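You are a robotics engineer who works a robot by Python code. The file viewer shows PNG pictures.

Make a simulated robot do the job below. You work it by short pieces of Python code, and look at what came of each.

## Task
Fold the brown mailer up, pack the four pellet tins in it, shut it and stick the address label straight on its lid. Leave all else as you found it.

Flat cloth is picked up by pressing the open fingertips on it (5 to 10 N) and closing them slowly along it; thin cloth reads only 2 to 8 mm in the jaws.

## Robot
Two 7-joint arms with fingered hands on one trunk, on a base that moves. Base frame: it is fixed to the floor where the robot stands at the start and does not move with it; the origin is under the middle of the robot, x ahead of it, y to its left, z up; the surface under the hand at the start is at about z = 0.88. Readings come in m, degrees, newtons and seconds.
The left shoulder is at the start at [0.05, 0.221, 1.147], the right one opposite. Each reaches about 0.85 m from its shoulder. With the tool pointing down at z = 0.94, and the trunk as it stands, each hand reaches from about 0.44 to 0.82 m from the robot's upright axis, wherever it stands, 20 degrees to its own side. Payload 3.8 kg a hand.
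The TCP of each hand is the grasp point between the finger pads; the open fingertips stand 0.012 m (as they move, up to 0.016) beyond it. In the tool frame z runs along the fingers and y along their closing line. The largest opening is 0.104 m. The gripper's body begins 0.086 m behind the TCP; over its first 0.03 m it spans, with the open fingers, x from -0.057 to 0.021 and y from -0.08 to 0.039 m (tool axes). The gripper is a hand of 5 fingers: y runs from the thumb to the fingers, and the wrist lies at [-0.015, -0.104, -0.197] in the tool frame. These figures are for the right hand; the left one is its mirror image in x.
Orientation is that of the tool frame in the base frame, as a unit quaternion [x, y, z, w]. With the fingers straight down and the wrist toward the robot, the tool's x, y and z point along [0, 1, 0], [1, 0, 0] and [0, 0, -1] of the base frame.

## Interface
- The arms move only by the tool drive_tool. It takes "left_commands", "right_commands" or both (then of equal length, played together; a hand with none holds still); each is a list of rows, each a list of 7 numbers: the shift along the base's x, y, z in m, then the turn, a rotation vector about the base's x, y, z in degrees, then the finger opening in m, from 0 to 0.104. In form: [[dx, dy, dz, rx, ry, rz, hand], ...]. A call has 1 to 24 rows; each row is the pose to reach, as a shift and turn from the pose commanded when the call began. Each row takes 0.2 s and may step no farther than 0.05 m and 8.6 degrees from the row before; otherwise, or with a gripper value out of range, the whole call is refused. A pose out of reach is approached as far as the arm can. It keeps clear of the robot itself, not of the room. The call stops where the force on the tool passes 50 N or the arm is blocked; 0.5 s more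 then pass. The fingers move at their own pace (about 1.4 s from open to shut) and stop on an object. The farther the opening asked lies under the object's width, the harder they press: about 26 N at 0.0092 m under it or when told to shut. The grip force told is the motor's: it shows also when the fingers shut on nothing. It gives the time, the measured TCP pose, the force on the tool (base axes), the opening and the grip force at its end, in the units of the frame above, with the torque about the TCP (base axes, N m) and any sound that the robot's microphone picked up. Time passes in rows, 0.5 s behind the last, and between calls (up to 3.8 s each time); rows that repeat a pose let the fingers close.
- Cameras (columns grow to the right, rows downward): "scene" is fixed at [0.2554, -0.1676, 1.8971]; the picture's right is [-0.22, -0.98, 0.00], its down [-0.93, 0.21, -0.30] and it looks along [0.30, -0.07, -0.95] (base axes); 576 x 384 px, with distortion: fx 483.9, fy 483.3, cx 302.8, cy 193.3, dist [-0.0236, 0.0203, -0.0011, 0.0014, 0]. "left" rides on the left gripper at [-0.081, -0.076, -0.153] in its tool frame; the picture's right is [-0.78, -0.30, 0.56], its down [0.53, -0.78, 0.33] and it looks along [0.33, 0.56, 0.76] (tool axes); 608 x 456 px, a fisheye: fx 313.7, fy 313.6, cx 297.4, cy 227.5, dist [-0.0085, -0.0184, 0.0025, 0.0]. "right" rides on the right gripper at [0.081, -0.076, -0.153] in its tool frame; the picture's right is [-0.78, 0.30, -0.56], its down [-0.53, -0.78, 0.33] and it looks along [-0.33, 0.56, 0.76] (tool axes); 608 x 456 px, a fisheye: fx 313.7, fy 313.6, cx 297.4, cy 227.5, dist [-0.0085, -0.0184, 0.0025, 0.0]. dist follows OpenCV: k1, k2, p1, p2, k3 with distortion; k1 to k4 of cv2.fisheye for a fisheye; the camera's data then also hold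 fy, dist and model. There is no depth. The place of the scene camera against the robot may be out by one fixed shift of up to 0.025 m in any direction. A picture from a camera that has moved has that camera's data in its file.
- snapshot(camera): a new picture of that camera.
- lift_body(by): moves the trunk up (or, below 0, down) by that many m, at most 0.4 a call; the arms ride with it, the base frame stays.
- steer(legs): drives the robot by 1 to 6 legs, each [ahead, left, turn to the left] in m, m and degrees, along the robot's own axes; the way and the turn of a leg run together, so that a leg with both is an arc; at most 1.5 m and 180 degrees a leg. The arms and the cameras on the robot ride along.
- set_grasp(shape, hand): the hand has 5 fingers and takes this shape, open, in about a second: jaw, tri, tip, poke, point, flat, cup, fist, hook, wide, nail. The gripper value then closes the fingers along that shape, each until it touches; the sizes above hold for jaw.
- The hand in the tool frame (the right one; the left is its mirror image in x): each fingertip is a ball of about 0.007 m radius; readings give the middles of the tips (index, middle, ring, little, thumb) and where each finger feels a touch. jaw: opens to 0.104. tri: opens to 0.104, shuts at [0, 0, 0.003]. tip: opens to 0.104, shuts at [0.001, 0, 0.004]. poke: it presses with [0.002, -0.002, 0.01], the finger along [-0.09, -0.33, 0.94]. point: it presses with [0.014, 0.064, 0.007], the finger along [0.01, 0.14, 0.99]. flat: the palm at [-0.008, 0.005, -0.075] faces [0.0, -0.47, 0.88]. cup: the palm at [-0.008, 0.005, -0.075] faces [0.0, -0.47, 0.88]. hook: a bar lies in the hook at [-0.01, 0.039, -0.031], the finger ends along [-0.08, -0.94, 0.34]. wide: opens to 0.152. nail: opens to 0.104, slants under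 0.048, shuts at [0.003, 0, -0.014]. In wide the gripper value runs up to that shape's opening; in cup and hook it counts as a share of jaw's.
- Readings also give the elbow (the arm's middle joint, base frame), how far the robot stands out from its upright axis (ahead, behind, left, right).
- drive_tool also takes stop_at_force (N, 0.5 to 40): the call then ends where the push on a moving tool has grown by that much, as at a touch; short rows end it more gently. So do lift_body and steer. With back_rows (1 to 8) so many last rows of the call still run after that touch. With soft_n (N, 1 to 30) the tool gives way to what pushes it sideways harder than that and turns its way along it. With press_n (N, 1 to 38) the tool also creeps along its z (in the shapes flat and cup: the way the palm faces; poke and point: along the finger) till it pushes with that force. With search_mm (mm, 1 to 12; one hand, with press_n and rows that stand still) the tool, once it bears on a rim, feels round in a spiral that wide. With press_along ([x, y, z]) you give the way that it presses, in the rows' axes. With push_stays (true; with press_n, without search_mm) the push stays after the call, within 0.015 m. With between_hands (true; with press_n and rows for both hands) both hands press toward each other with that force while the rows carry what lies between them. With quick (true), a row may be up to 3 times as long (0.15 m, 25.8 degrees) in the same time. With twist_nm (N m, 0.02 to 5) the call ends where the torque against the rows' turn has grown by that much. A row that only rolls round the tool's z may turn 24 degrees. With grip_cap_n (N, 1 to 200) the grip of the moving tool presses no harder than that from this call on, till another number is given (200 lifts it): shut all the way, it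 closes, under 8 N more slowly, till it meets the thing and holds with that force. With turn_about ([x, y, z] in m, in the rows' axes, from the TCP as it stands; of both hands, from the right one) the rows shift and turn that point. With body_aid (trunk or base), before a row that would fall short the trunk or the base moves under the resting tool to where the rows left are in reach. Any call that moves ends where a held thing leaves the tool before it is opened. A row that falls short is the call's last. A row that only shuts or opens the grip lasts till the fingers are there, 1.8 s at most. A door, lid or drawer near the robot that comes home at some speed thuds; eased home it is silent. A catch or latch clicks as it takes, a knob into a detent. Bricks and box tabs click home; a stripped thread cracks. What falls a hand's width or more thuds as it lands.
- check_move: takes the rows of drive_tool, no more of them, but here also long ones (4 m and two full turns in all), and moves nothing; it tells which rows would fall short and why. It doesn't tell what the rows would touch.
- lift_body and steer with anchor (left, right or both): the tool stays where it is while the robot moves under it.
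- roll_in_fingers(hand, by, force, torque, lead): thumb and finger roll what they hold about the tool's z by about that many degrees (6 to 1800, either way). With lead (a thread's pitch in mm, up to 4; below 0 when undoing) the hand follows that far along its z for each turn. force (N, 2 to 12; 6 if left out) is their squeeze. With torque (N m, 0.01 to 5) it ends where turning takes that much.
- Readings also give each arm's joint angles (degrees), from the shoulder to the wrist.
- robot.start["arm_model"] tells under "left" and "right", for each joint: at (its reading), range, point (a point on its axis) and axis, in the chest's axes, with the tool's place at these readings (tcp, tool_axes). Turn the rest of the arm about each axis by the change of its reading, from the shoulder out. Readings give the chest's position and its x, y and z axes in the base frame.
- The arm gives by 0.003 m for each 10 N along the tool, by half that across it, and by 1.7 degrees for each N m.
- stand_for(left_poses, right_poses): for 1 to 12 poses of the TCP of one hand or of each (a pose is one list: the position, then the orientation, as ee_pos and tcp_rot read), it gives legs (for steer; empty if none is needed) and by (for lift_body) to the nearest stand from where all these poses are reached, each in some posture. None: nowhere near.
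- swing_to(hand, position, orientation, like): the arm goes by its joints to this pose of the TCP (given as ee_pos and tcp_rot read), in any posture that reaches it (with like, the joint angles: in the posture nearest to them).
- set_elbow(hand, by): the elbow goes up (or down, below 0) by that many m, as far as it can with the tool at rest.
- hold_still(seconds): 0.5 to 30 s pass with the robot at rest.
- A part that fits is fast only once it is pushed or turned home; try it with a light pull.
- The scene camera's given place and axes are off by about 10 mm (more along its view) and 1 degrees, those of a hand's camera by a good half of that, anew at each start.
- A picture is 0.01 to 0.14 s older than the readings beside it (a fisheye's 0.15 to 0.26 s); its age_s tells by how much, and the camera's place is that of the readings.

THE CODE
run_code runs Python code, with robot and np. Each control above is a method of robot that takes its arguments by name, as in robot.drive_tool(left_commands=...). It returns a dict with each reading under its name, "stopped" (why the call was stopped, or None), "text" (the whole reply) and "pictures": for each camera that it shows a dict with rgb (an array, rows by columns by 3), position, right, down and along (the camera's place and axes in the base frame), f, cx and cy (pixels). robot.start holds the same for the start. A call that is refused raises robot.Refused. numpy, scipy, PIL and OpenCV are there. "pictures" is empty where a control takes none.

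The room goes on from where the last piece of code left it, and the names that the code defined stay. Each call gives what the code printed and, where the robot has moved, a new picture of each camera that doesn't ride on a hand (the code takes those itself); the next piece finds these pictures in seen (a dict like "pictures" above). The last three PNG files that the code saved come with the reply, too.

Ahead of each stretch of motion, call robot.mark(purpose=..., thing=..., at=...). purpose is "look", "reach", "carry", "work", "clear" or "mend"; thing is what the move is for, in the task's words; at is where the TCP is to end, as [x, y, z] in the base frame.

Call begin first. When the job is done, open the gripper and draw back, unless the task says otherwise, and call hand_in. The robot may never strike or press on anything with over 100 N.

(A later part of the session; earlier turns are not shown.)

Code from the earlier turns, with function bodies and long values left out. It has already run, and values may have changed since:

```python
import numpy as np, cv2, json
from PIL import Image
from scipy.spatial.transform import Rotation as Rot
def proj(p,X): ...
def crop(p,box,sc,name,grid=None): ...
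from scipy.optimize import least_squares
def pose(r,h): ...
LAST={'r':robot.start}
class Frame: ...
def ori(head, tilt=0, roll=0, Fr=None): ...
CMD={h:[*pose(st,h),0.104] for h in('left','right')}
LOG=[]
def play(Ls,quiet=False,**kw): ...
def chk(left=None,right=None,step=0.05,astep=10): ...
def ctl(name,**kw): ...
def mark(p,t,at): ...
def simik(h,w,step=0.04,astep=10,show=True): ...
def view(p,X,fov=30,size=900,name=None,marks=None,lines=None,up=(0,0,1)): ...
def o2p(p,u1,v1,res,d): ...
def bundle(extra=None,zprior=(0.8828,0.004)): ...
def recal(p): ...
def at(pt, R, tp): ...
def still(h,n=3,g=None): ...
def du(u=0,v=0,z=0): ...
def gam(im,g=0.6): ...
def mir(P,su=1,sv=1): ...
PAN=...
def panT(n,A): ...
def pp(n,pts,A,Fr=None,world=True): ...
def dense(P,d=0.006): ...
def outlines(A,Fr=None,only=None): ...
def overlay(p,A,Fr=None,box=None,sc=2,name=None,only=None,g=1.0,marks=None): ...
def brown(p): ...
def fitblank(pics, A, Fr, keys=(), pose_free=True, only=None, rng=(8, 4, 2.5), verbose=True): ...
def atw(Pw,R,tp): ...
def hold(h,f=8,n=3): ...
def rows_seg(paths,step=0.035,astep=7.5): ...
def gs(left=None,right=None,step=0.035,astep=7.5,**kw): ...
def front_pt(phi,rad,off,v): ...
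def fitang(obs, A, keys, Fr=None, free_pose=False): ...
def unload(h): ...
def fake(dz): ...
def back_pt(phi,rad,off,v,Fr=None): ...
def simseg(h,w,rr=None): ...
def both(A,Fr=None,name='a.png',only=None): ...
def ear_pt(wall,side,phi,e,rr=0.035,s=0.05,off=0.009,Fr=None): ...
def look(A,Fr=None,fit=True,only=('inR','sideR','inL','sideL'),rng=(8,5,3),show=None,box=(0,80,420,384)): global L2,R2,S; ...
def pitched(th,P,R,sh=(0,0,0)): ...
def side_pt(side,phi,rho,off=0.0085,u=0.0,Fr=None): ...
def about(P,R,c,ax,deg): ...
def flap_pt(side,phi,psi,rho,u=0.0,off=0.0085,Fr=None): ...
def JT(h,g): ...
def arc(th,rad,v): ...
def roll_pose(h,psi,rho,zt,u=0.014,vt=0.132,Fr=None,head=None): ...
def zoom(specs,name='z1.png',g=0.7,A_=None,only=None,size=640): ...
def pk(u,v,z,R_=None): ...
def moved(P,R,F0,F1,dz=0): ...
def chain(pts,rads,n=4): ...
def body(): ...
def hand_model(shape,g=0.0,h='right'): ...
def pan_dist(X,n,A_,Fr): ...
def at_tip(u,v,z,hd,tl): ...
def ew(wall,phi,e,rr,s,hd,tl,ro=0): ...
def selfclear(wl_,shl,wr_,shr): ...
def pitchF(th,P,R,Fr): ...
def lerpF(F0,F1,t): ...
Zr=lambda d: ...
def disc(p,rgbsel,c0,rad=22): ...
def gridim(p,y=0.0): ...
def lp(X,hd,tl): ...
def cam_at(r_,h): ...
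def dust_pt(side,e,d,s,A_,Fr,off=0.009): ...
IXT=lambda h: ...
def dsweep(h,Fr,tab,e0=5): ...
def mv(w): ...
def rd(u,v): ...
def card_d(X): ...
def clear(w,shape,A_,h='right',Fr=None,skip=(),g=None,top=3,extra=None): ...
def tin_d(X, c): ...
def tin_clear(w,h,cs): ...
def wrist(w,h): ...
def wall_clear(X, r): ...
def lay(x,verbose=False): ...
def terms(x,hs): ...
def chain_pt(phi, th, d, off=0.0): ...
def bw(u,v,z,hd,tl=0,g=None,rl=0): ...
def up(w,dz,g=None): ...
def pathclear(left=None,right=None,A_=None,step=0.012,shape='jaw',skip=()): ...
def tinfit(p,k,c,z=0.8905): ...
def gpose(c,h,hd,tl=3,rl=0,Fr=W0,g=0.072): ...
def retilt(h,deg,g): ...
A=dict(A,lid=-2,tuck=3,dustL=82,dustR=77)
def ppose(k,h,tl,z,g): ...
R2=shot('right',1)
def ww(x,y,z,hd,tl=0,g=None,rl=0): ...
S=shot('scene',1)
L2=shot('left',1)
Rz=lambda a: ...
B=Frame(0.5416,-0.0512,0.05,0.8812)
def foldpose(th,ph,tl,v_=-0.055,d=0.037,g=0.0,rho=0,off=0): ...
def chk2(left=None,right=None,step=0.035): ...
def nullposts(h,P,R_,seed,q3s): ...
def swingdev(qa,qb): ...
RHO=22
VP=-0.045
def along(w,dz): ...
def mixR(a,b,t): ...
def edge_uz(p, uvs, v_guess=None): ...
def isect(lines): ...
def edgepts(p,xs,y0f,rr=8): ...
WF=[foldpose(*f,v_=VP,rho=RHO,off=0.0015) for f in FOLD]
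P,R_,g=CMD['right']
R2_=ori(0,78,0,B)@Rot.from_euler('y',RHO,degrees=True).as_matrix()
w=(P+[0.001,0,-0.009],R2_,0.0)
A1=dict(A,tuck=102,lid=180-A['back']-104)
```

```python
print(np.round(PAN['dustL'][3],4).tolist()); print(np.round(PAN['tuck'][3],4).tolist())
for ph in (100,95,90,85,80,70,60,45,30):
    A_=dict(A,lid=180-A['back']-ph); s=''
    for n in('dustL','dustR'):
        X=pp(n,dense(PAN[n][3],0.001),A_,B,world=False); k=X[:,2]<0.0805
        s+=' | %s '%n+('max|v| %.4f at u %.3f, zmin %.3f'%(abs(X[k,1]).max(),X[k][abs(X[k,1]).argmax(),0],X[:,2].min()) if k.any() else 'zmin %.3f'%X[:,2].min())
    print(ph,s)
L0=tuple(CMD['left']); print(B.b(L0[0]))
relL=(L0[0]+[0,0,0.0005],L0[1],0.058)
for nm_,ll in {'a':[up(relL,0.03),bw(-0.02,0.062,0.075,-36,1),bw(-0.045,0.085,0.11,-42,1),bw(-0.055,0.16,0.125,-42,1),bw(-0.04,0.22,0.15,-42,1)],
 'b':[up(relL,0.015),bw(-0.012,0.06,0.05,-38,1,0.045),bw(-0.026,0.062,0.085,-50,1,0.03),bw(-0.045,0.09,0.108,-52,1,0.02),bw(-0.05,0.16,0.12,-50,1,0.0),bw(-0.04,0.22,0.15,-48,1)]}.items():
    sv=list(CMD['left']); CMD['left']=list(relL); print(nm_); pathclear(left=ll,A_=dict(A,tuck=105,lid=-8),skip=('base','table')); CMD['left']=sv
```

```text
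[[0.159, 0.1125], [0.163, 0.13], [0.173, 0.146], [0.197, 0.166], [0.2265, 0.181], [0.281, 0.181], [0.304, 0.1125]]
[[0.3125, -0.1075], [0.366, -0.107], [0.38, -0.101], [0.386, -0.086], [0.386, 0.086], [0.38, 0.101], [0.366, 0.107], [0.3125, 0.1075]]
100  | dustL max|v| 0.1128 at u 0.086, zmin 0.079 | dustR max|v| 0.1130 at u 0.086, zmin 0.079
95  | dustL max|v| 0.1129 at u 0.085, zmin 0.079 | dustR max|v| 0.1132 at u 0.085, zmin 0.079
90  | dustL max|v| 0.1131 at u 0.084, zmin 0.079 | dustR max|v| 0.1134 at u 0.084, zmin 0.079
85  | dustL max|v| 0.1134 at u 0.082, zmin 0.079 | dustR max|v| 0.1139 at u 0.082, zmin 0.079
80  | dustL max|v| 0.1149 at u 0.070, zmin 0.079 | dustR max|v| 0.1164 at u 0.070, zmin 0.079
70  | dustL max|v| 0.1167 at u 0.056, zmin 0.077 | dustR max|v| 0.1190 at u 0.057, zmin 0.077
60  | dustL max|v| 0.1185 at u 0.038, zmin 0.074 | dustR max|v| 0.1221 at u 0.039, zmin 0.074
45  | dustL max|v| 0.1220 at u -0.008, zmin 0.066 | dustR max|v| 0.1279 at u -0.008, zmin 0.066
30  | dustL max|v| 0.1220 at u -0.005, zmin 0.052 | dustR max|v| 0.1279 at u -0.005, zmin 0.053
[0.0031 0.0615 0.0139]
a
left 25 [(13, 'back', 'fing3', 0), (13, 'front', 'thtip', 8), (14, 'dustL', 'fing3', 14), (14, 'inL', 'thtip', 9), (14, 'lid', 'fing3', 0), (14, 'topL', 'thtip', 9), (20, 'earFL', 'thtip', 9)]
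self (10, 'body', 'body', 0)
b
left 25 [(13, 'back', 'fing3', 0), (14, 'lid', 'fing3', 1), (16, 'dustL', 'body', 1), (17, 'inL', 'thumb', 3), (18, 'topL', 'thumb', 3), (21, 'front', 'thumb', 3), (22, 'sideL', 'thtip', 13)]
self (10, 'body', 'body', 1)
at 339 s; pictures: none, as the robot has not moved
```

```python
At=dict(A,tuck=105,lid=-8)
l1=[up(relL,0.016),bw(-0.012,0.062,0.052,-38,1,0.048),bw(-0.028,0.064,0.088,-48,2,0.03),bw(-0.05,0.095,0.11,-52,4,0.015),bw(-0.052,0.16,0.125,-56,8,0.0)]
l2=[bw(-0.035,0.195,0.14,-62,13,0.0),bw(-0.005,0.205,0.16,-68,19,0.0),bw(0.02,0.2,0.18,-73,24,0.0),bw(0.035,0.19,0.195,-77,28,0.0),bw(0.045,0.18,0.2,-80,30,0.0)]
LOW=[(95,108,80),(85,96,80),(72,82,80),(60,69,80),(47,58,80)]
WL=[foldpose(th,ph,tl,v_=VP,rho=RHO,off=0.0015) for ph,th,tl in LOW]
print(B.b(CMD['right'][0]).round(4),[B.b(w[0]).round(4).tolist() for w in WL])
sv=list(CMD['left']); CMD['left']=list(relL); pathclear(left=l1,A_=At,skip=('base','table')); print(chk2(left=l1+l2)); CMD['left']=sv
for (ph,th,tl),w,wl_ in zip(LOW,WL,l2):
    A_=dict(A,tuck=th-5,lid=180-A['back']-ph); print(ph,clear(w,'jaw',A_,'right',B,top=4)[1:],clear(wl_,'jaw',A_,'left',B,top=1),selfclear(wl_,'jaw',w,'jaw'))
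print(chk2(right=WL)); simseg('left',l1+l2)
```

```text
[ 0.0883 -0.0465  0.2203] [[0.0613, -0.0465, 0.2252], [0.0341, -0.0465, 0.2265], [-0.0003, -0.0465, 0.2201], [-0.0299, -0.0465, 0.2076], [-0.0578, -0.0465, 0.1855]]
left 19 [(13, 'back', 'fing3', 0), (14, 'lid', 'fing3', 1), (16, 'dustL', 'body', 1), (16, 'inL', 'thumb', 3), (17, 'topL', 'thumb', 3), (21, 'front', 'thumb', 3), (23, 'earFL', 'thumb', 3)]
self (10, 'body', 'body', 1)
every row is in reach
95 [(21, 'lid', 'tip2'), (26, 'dustR', 'tip3'), (50, 'sideR', 'body')] [(55, 'dustL', 'fing2')] (185, 'fing0', 'body')
85 [(22, 'lid', 'tip2'), (30, 'dustR', 'tip3'), (67, 'sideR', 'body')] [(48, 'dustL', 'fing0')] (209, 'fing0', 'tip0')
72 [(22, 'lid', 'tip2'), (34, 'dustR', 'tip3'), (83, 'front', 'body')] [(54, 'dustL', 'fing0')] (202, 'fing0', 'tip0')
60 [(22, 'lid', 'tip2'), (37, 'dustR', 'tip3'), (88, 'front', 'thumb')] [(54, 'dustL', 'tip0')] (204, 'fing0', 'tip0')
47 [(22, 'lid', 'tip2'), (39, 'dustR', 'tip3'), (71, 'front', 'thumb')] [(67, 'dustL', 'tip0')] (213, 'tip0', 'tip0')
every row is in reach
[0.003 0.061 0.03 ] [ 37.  22. -41. 100.  28. -74.  18.] 0.0000 0.0 elb [0.221 0.284 1.014] ws 0.446
[-0.012  0.062  0.052] [ 39.  24. -40. 103.  38. -75.   8.] 0.0000 0.0 elb [0.223 0.298 1.022] ws 0.435
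[-0.028  0.064  0.088] [ 41.  27. -37. 106.  48. -78.  -1.] 0.0000 0.0 elb [0.227 0.31  1.033] ws 0.421
[-0.05   0.095  0.11 ] [ 37.  33. -32. 113.  55. -78.  -6.] 0.0000 0.0 elb [0.208 0.341 1.037] ws 0.392
[-0.052  0.16   0.125] [ 31.  41. -20. 114.  68. -76. -18.] 0.0000 0.0 elb [0.175 0.379 1.044] ws 0.387
[-0.035  0.195  0.14 ] [ 30.  42. -14. 107.  79. -77. -33.] 0.0000 0.0 elb [0.173 0.384 1.047] ws 0.416
[-0.005  0.205  0.16 ] [ 36.  38. -12.  96.  87. -80. -45.] 0.0000 0.0 elb [0.198 0.37  1.052] ws 0.460
[0.02 0.2  0.18] [ 43.  34. -13.  85.  91. -84. -52.] 0.0000 0.0 elb [0.226 0.352 1.062] ws 0.496
[0.035 0.19  0.195] [ 48.  30. -13.  78.  94. -86. -57.] 0.0000 0.0 elb [0.247 0.336 1.072] ws 0.521
[0.045 0.18  0.2  ] [ 52.  28. -14.  72.  95. -88. -61.] 0.0000 0.0 elb [0.261 0.323 1.08 ] ws 0.538
at 339 s; pictures: scene
```

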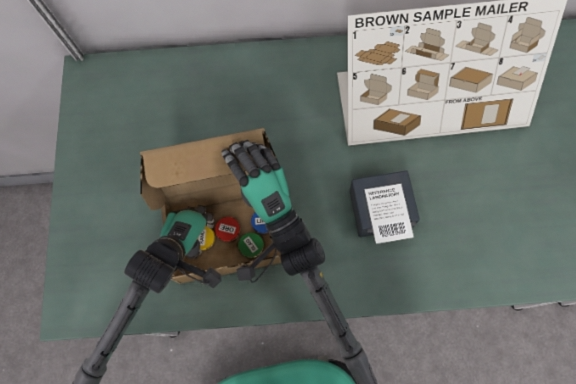

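```python
unload('left')
sv=list(CMD['left']); CMD['left']=list(relL); rows=rows_seg({'left':l1},[0.016,0.02,0.025,0.03,0.035])['left']; CMD['left']=sv
mark('clear','yellow pellet tin',l1[-1][0])
r=play({'left':[(relL[0],relL[1],0.05),relL,relL,up(relL,0.002)]+rows})
F_=look(At,B,only=('front','sideL','sideR'),box=(60,60,400,330))
```

```text
t 343.1 stopped: None
  left box [-0.0504  0.1604  0.1225] err [ 1.6396  0.4454 -2.5   ] ang 0.5 F [ 0.6998 -0.2006 -0.3   ] w 0.0 gf 19.5 q [31.3, 43.0, -21.8, 114.3, 69.5, -74.7, -17.6]
  right box [ 0.0876 -0.0466  0.2278] err [-0.7113 -0.0777  7.4815] ang 1.6 F [ 1.2003  0.399  11.1   ] w 0.0 gf 15.7 q [14.8, 6.8, -15.0, 101.2, -16.9, 7.3, 31.9]
  | right_touch: [[0.0058, 0.0002, 0.0047], [-0.0116, 0.001, 0.005], [-0.027, 0.0022, 0.0003], [-0.0428, -0.0009, -0.0109], [0.0007, -0.0036, 0.0022]]
  | left joints allow a turn about the tool's z of: [170.0, -90.0]
fit [ 0.5419 -0.0502  0.8812] -0.46 {} n 94 med 0.14
at 343 s; pictures: scene, a.png, b.png
```

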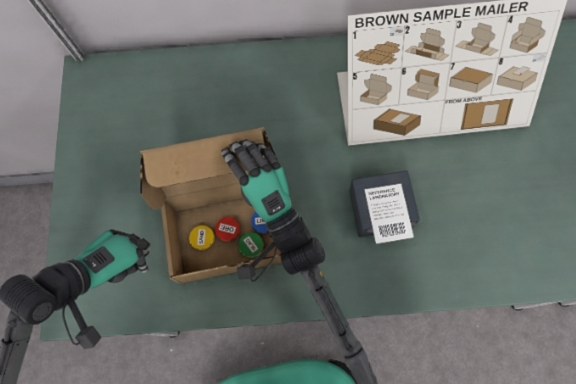

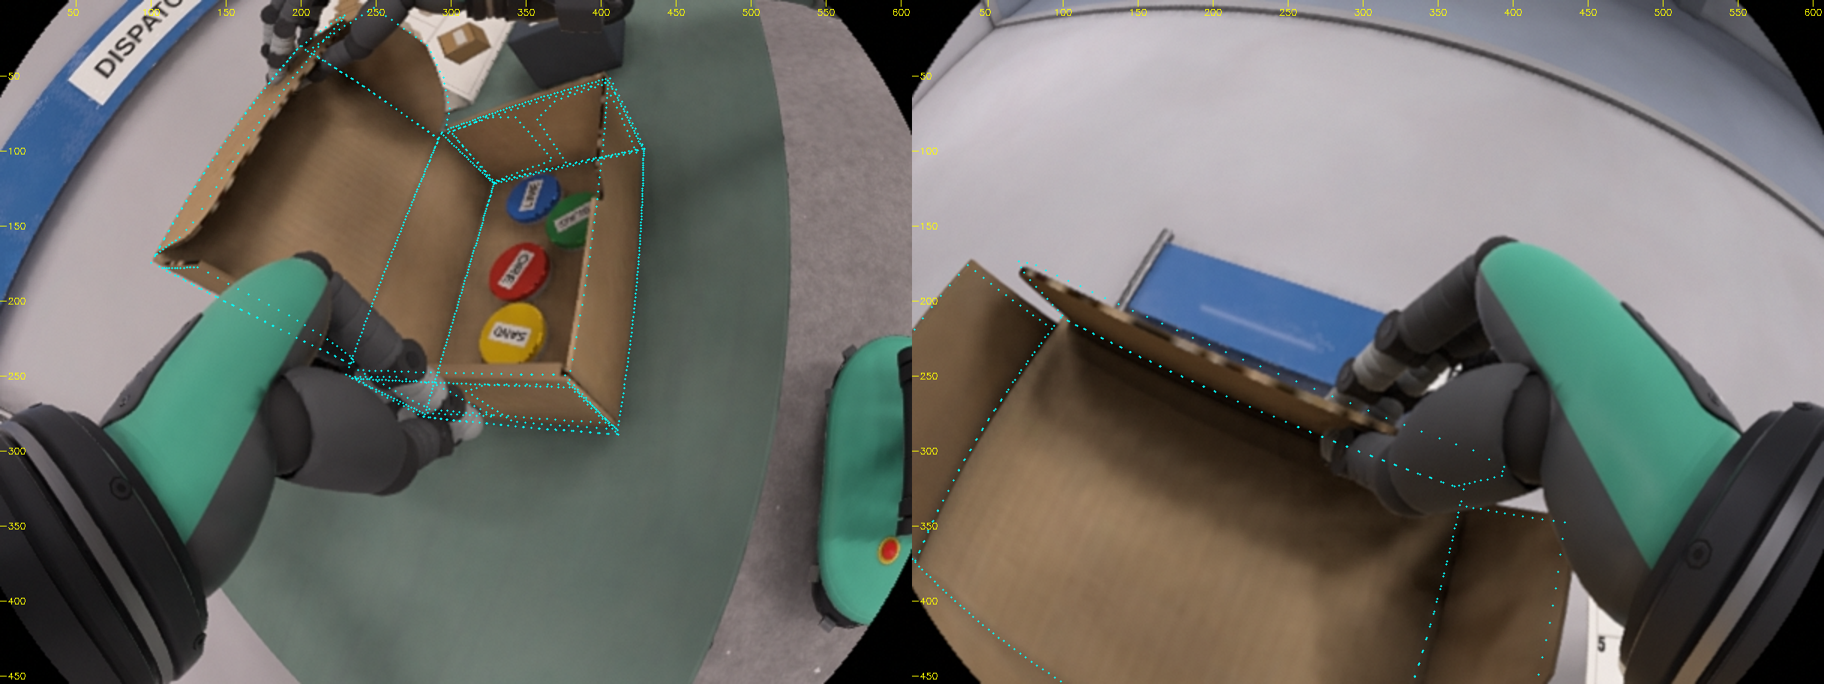

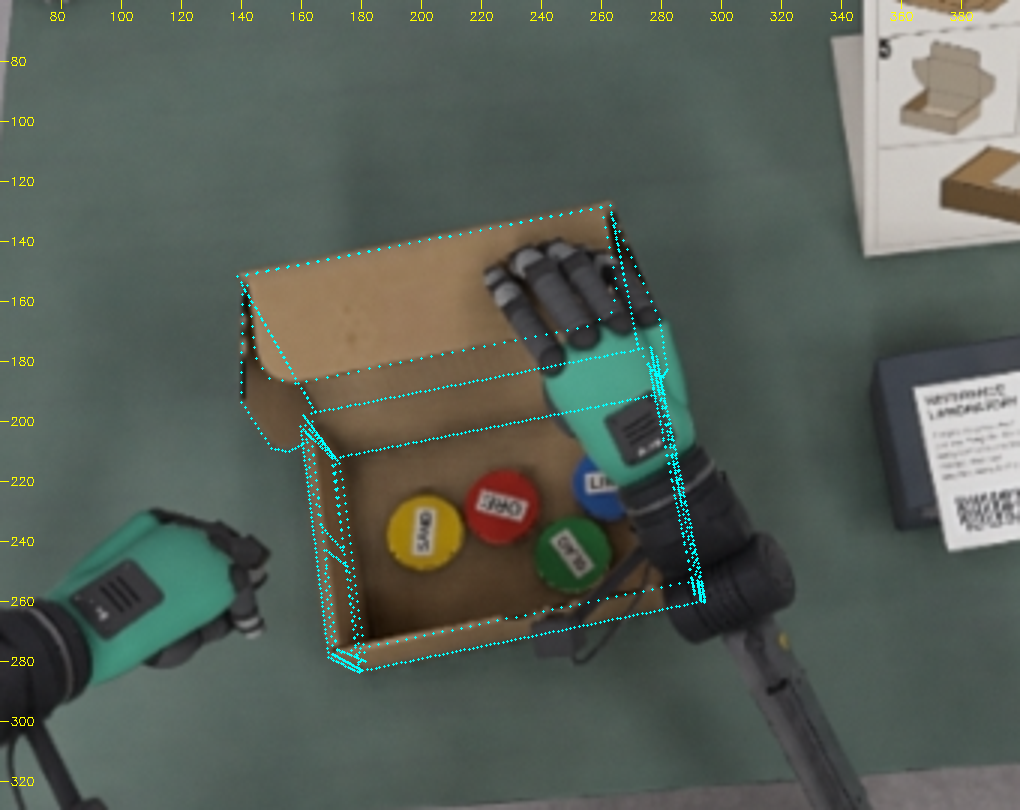

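```python
mark('work','lid of the mailer',WL[3][0])
r=gs(left=l2[:4],right=WL[:4],step=0.011)
A1=dict(A,tuck=67,lid=180-A['back']-60,dustL=84,dustR=84)
F_=look(A1,B,only=('front','sideL','sideR'),box=(60,100,400,330))
```

```text
t 347.4 stopped: None
  left box [0.0361 0.1911 0.1926] err [ 1.0658  1.0695 -2.4   ] ang 0.4 F [-1.1    0.001  0.3  ] w 0.0 gf 20.2 q [48.4, 32.7, -15.9, 78.2, 96.8, -84.4, -57.6]
  right box [-0.0297 -0.0467  0.2156] err [ 0.1111 -0.1755  7.963 ] ang 2.2 F [ 5.8    -0.0051 15.6   ] w 0.0 gf 16.0 q [-8.3, 6.8, -13.9, 121.9, -18.7, 11.2, 27.0]
  | right_touch: [[0.0067, 0.0015, 0.0066], [-0.0112, 0.0041, 0.0077], [-0.0297, 0.0041, 0.0035], [-0.0438, 0.0016, -0.0102], [0.0013, -0.0042, 0.0014]]
  | left joints allow a turn about the tool's z of: [100.0, -230.0]
  | right joints allow a turn about the tool's z of: [10.0, -290.0]
fit [ 0.5284 -0.0516  0.8812] 0.56 {} n 93 med 0.29
at 347 s; pictures: scene, a.png, b.png
```

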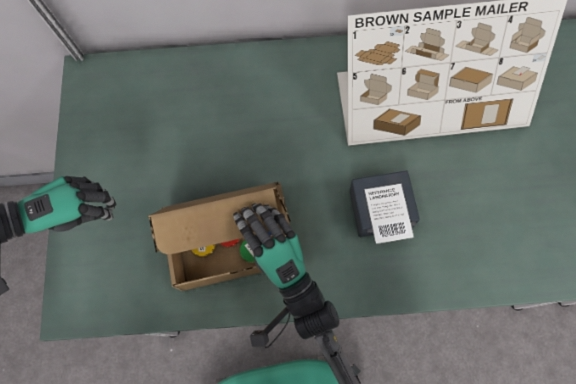

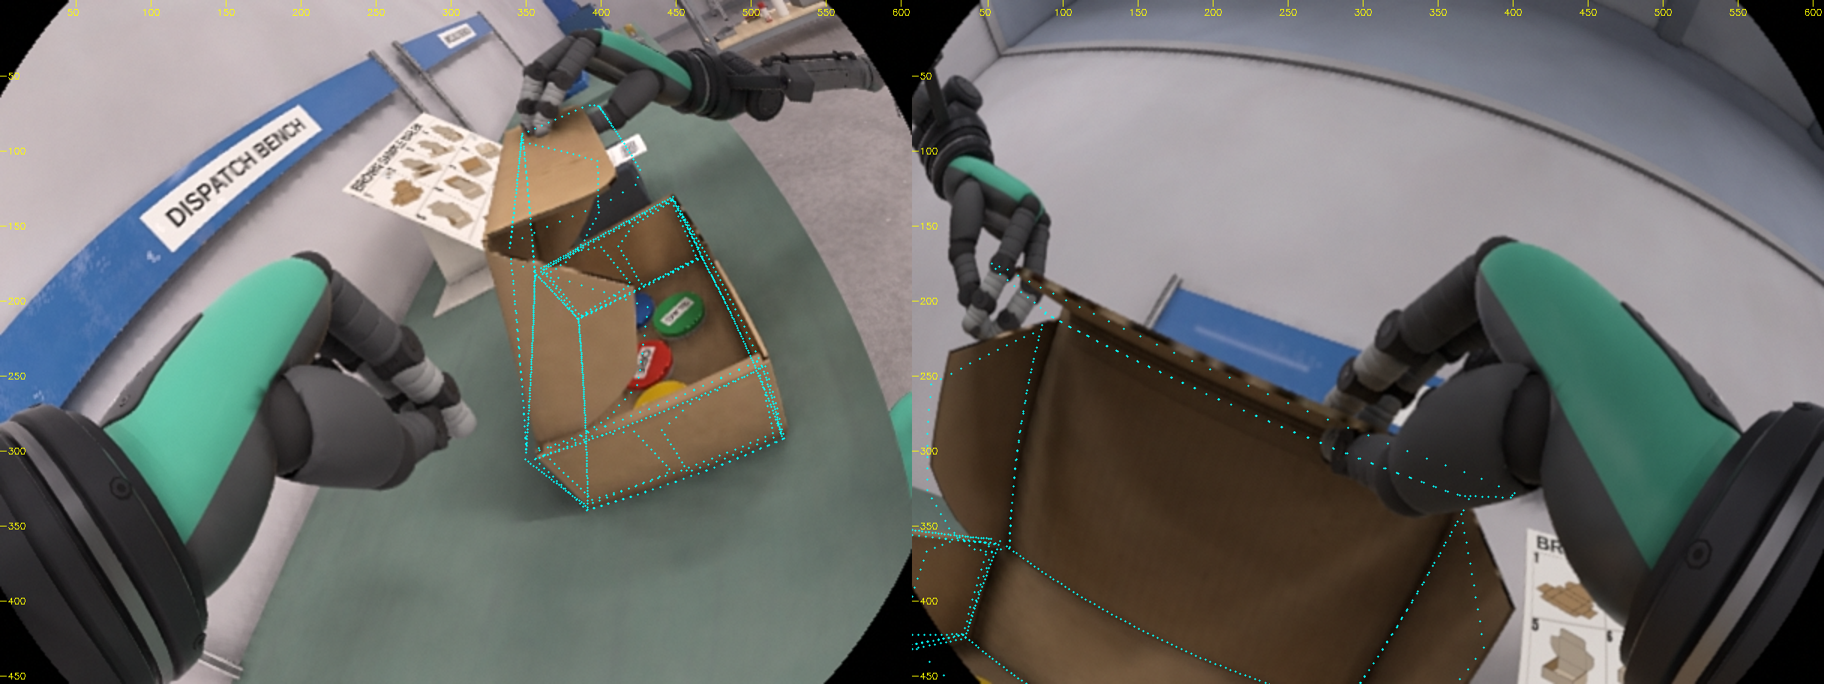

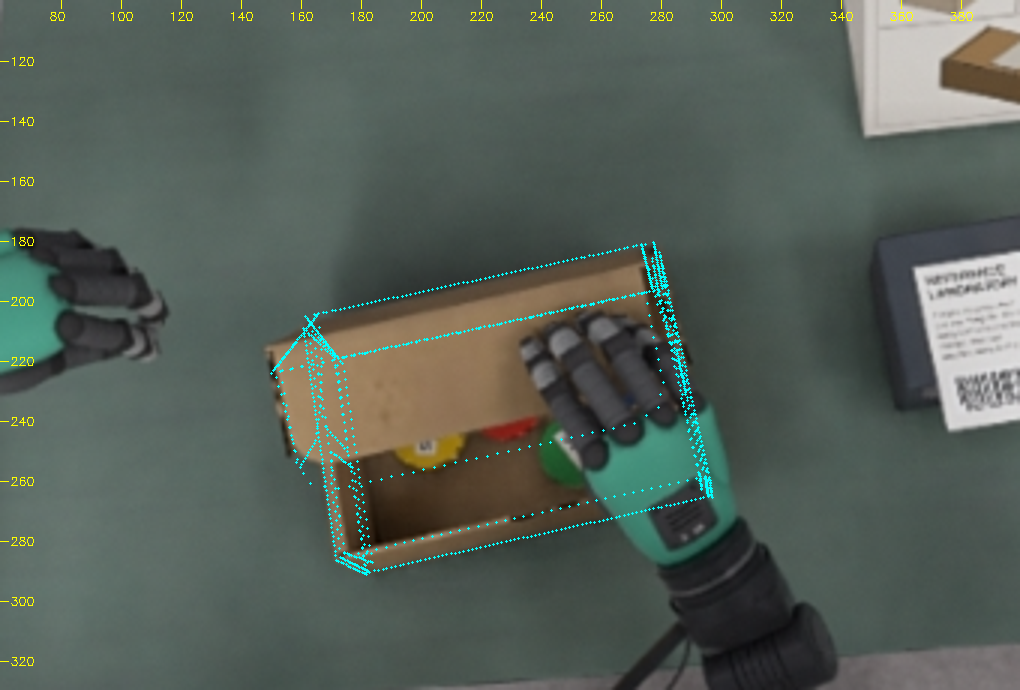

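```python
Bq=Frame(0.5284,-0.0516,0.56,0.8812)
print(LAST['r']['right_torque'])
for ph,th in[(66,78),(68,82)]:
    pass
A2,F2=fitblank([S,L2],dict(A1,lid=180-A['back']-67,tuck=80),Bq,keys=('lid','tuck'),only=('front','sideL','sideR','tuck','lid'),rng=(6,4,3))
zoom([(L2,Bq.w(np.array([0.05,0.118,0.085])),30),(L2,Bq.w(np.array([0.04,-0.118,0.09])),20),(R2,Bq.w(np.array([0.05,0.118,0.085])),28)],'c.png')
both(dict(A2,dustL=82,dustR=77),F2)
Image.fromarray(gam(crop(S,(255,165,315,245),10,None,10),0.7)).save('c2.png')
```

```text
[-0.45, -0.53, 0.08]
fit [ 0.5265 -0.0526  0.8812] 1.14 {'lid': np.float64(26.7), 'tuck': np.float64(50.9)} n 260 med 0.66
at 347 s; pictures: c.png, a.png, c2.png
```

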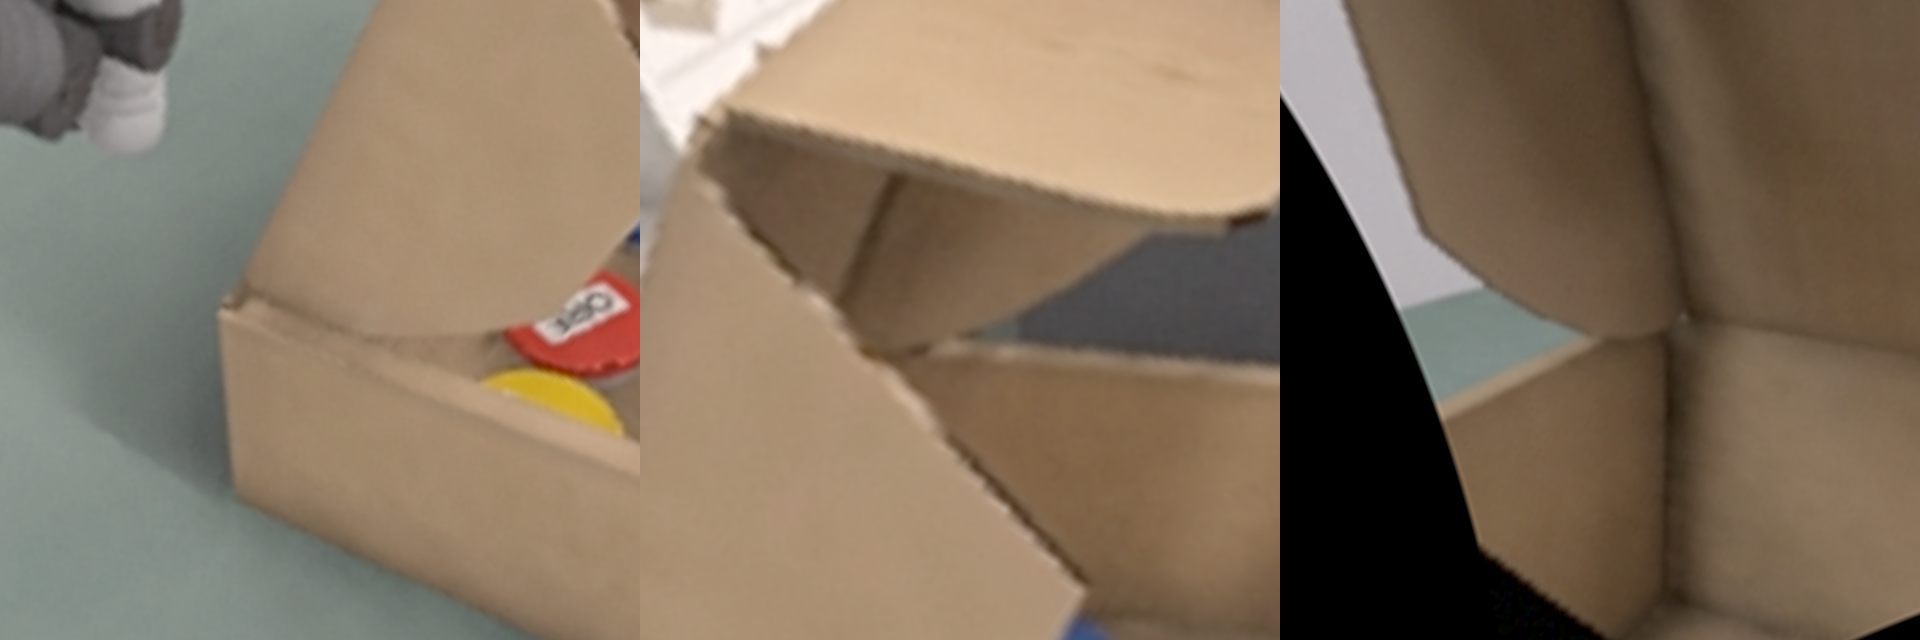

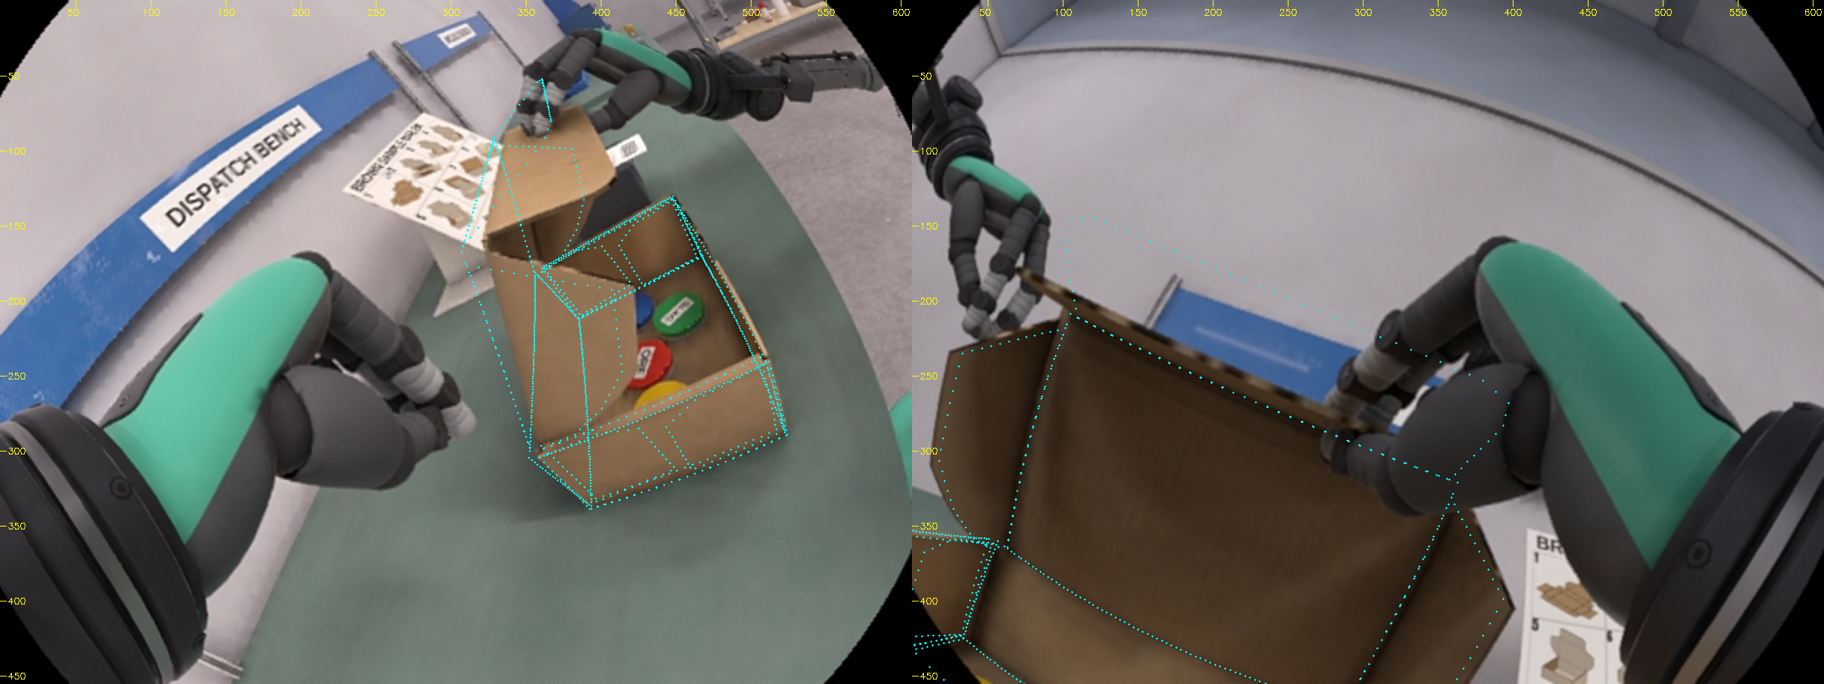

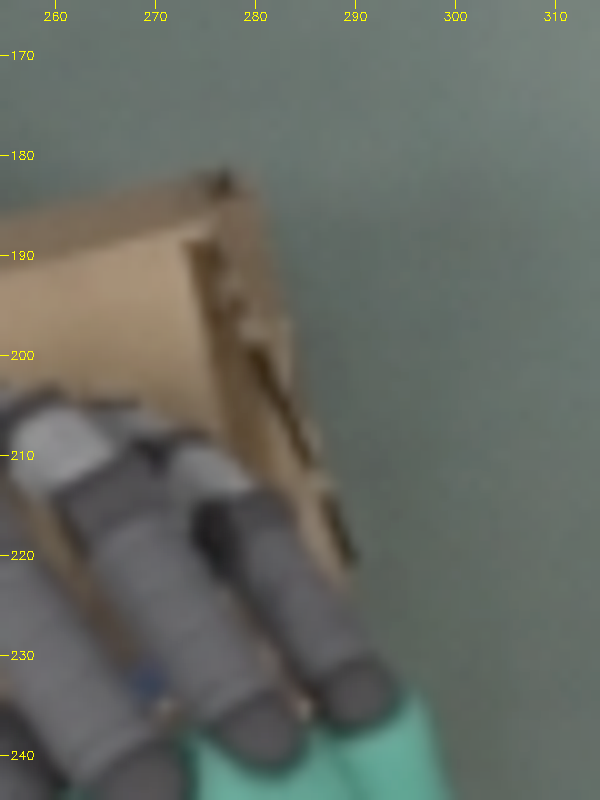

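```python
obs=[(R2,'dustL',(0.281,0.181),(25.3,233.3)),(R2,'dustL',(0.2265,0.181),(12.7,312)),(R2,'dustR',(0.281,-0.181),(401.3,405.3)),(L2,'dustL',(0.281,0.181),(424,191.3)),
(L2,'tuck',(0.3125,0.1075),(323.3,157.3)),(R2,'tuck',(0.3125,0.1075),(102.7,204)),(S,'dustR',(0.281,-0.181),(289.5,220.5)),(S,'tuck',(0.3125,-0.1075),(273,188.5)),(S,'tuck',(0.3125,0.1075),(149.3,215)),(S,'tuck',(0.386,0.086),(170,254))]
keys=['lid','tuck','dustL','dustR']
def f(y):
    A_=dict(A,**dict(zip(keys,y[3:]))); Fr=Frame(y[0],y[1],y[2],0.8812)
    return np.r_[np.concatenate([proj(p,pp(n,pt,A_,Fr))[0]-uv for p,n,pt,uv in obs]),(y[:3]-[0.528,-0.052,0.7])*[600,600,1]]
s=least_squares(f,[0.528,-0.052,0.7,30,80,82,77]); print(s.x.round(3),s.fun.round(1))
A2=dict(A,**dict(zip(keys,s.x[3:]))); F2=Frame(*s.x[:3],0.8812); print('phi',180-A['back']-A2['lid'])
for n in('dustL','dustR'):
    X=pp(n,dense(PAN[n][3],0.001),A2,F2,world=False); i=X[:,2].argmin(); print(n,X[i].round(4))
both(A2,F2)
zoom([(L2,F2.w(np.array([0.055,-0.118,0.085])),9),(L2,F2.w(np.array([0.06,0.118,0.082])),14),(R2,F2.w(np.array([0.06,0.118,0.082])),12)],'c.png')
```

```text
[ 0.521 -0.052  1.722 28.803 65.987 83.963 75.326] [-1.   2.5 -1.7 -1.9 -1.4  1.1 -2.5 -2.1 -0.7  1.2  0.1  2.2  2.9 -0.5
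 -0.5  0.   1.3  2.1 -0.8  1.  -4.3 -0.1  1. ]
phi 67.69693462370905
dustL [0.0699 0.1143 0.0765]
dustR [ 0.0704 -0.1169  0.0767]
at 347 s; pictures: a.png, c.png
```

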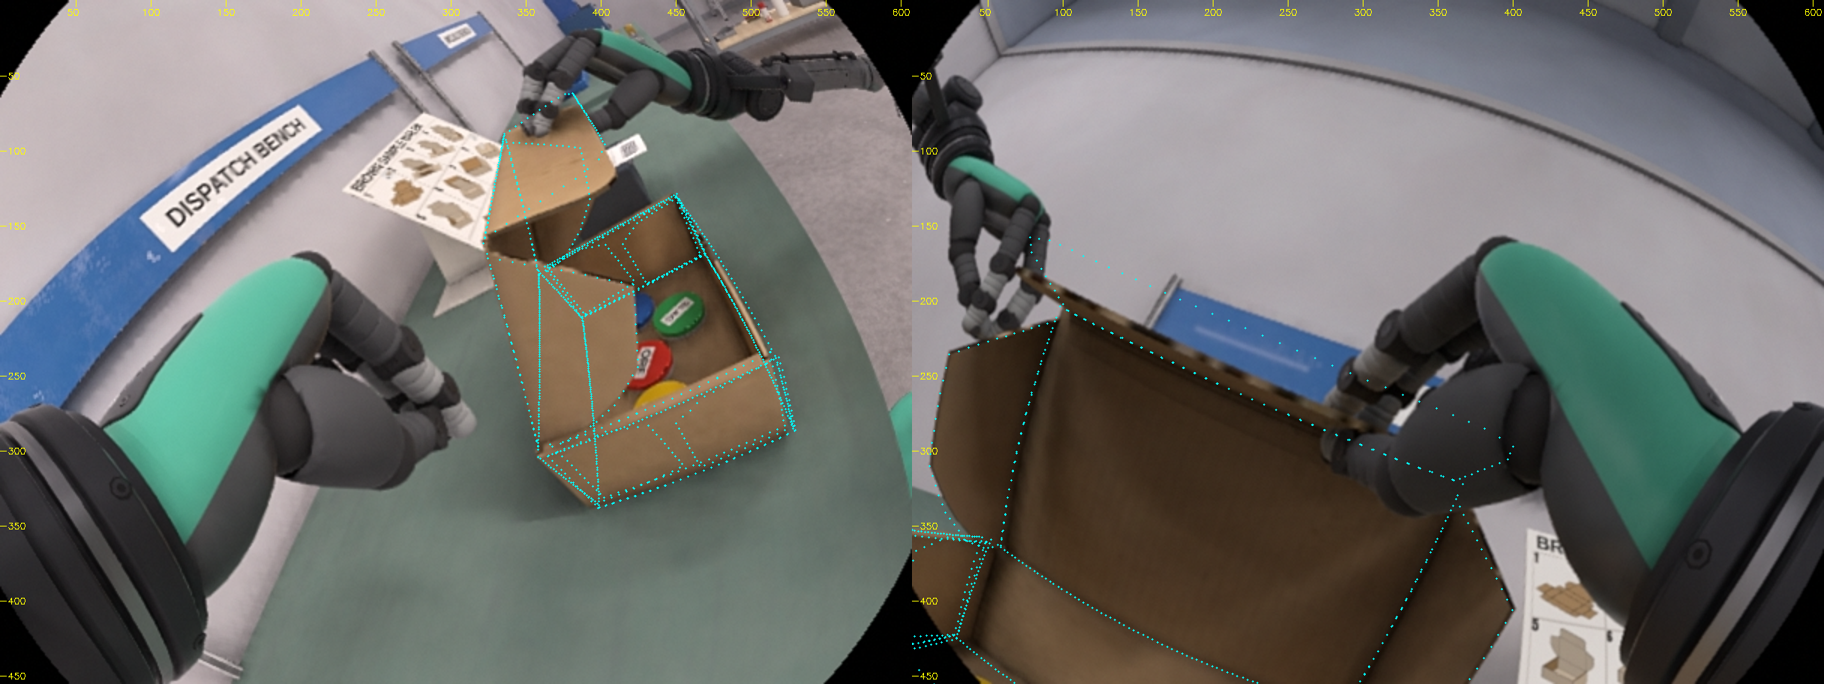

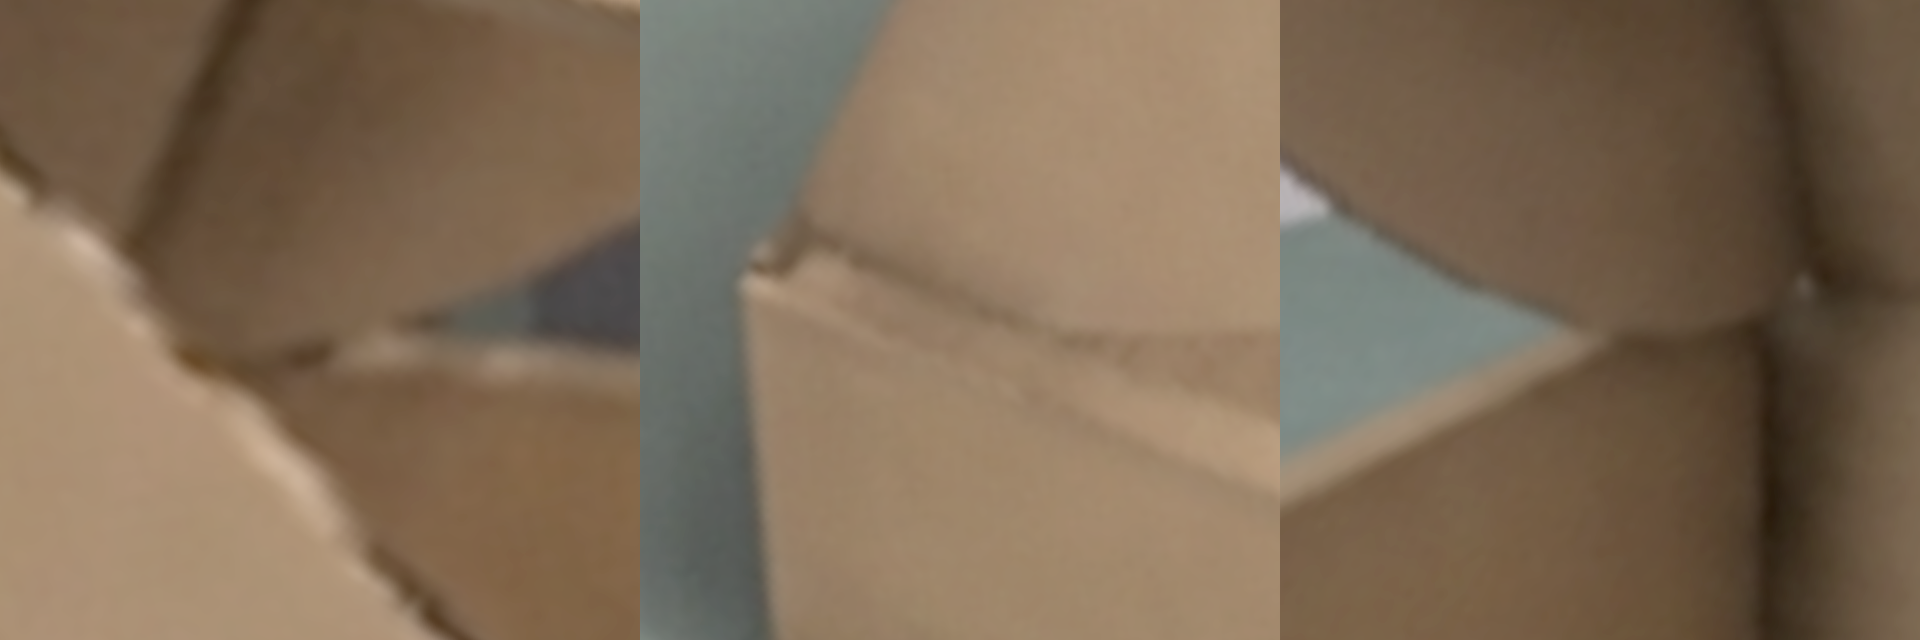

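```python
for r in LOG[-8:]:
    if 'right_torque' in r:
        P,_=pose(r,'right'); print(r['t'],B.b(P).round(4),np.round(r['right_wrist_force'],1),r['right_torque'],r['right_gripper_force'])
obs[-1]=(S,'tuck',(0.386,0.086),(166,254.5))
obs+= [(L2,'tuck',(0.38,0.101),(408.5,120)),(R2,'tuck',(0.38,0.101),(73,180))]
keys=['lid','tuck','dustL','dustR','back']
_,Fb=fitblank([S,L2],A2,Bq,only=('front','sideL','sideR'),rng=(5,3))
def f(y):
    A_=dict(A,**dict(zip(keys,y)))
    return np.concatenate([proj(p,pp(n,pt,A_,Fb))[0]-uv for p,n,pt,uv in obs])
s=least_squares(f,[28,80,82,77,86],loss='soft_l1'); print(s.x.round(1),s.fun.round(1))
A2=dict(A,**dict(zip(keys,s.x))); print('phi',180-A2['back']-A2['lid']); both(A2,Fb)
```

```text
329.3 [ 0.12   -0.0481  0.3289] [-0.4 -0.5 -0.1] [0.02, -0.04, -0.01] 0.1
330.4 [ 0.1157 -0.0477  0.3299] [-0.3 -0.1 -0.1] [0.01, 0.01, -0.02] 0.0
332.8 [ 0.1117 -0.0459  0.269 ] [0.2 0.1 0.2] [-0.06, 0.05, 0.06] 15.6
335.1 [ 0.0958 -0.0455  0.2663] [-1.2  0.7  4.8] [-0.19, 0.28, 0.11] 16.3
337.4 [ 0.0841 -0.0471  0.2368] [0.2 0.2 9.8] [-0.35, -0.16, 0.03] 16.3
338.5 [ 0.0856 -0.0463  0.2279] [ 1.9  0.7 11.6] [-0.37, -0.27, -0.02] 15.5
343.1 [ 0.0876 -0.0466  0.2278] [ 1.2  0.4 11.1] [-0.34, -0.27, 0.02] 15.7
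347.4 [-0.0297 -0.0467  0.2156] [ 5.8  0.  15.6] [-0.45, -0.53, 0.08] 16.0
fit [ 0.5285 -0.0526  0.8812] 0.89 {} n 121 med 0.28
[22.1 77.6 83.8 77.  90.1] [-0.2  1.8 -0.9 -2.3 -0.3  0.6 -3.3 -2.5 -1.3  0.1  1.4  2.2  2.5  1.6
  0.4  1.3  1.7  1.7  5.4  1.5 -1.6  1.1 -6.4 -4. ]
phi 67.76588532294586
at 347 s; pictures: a.png
```

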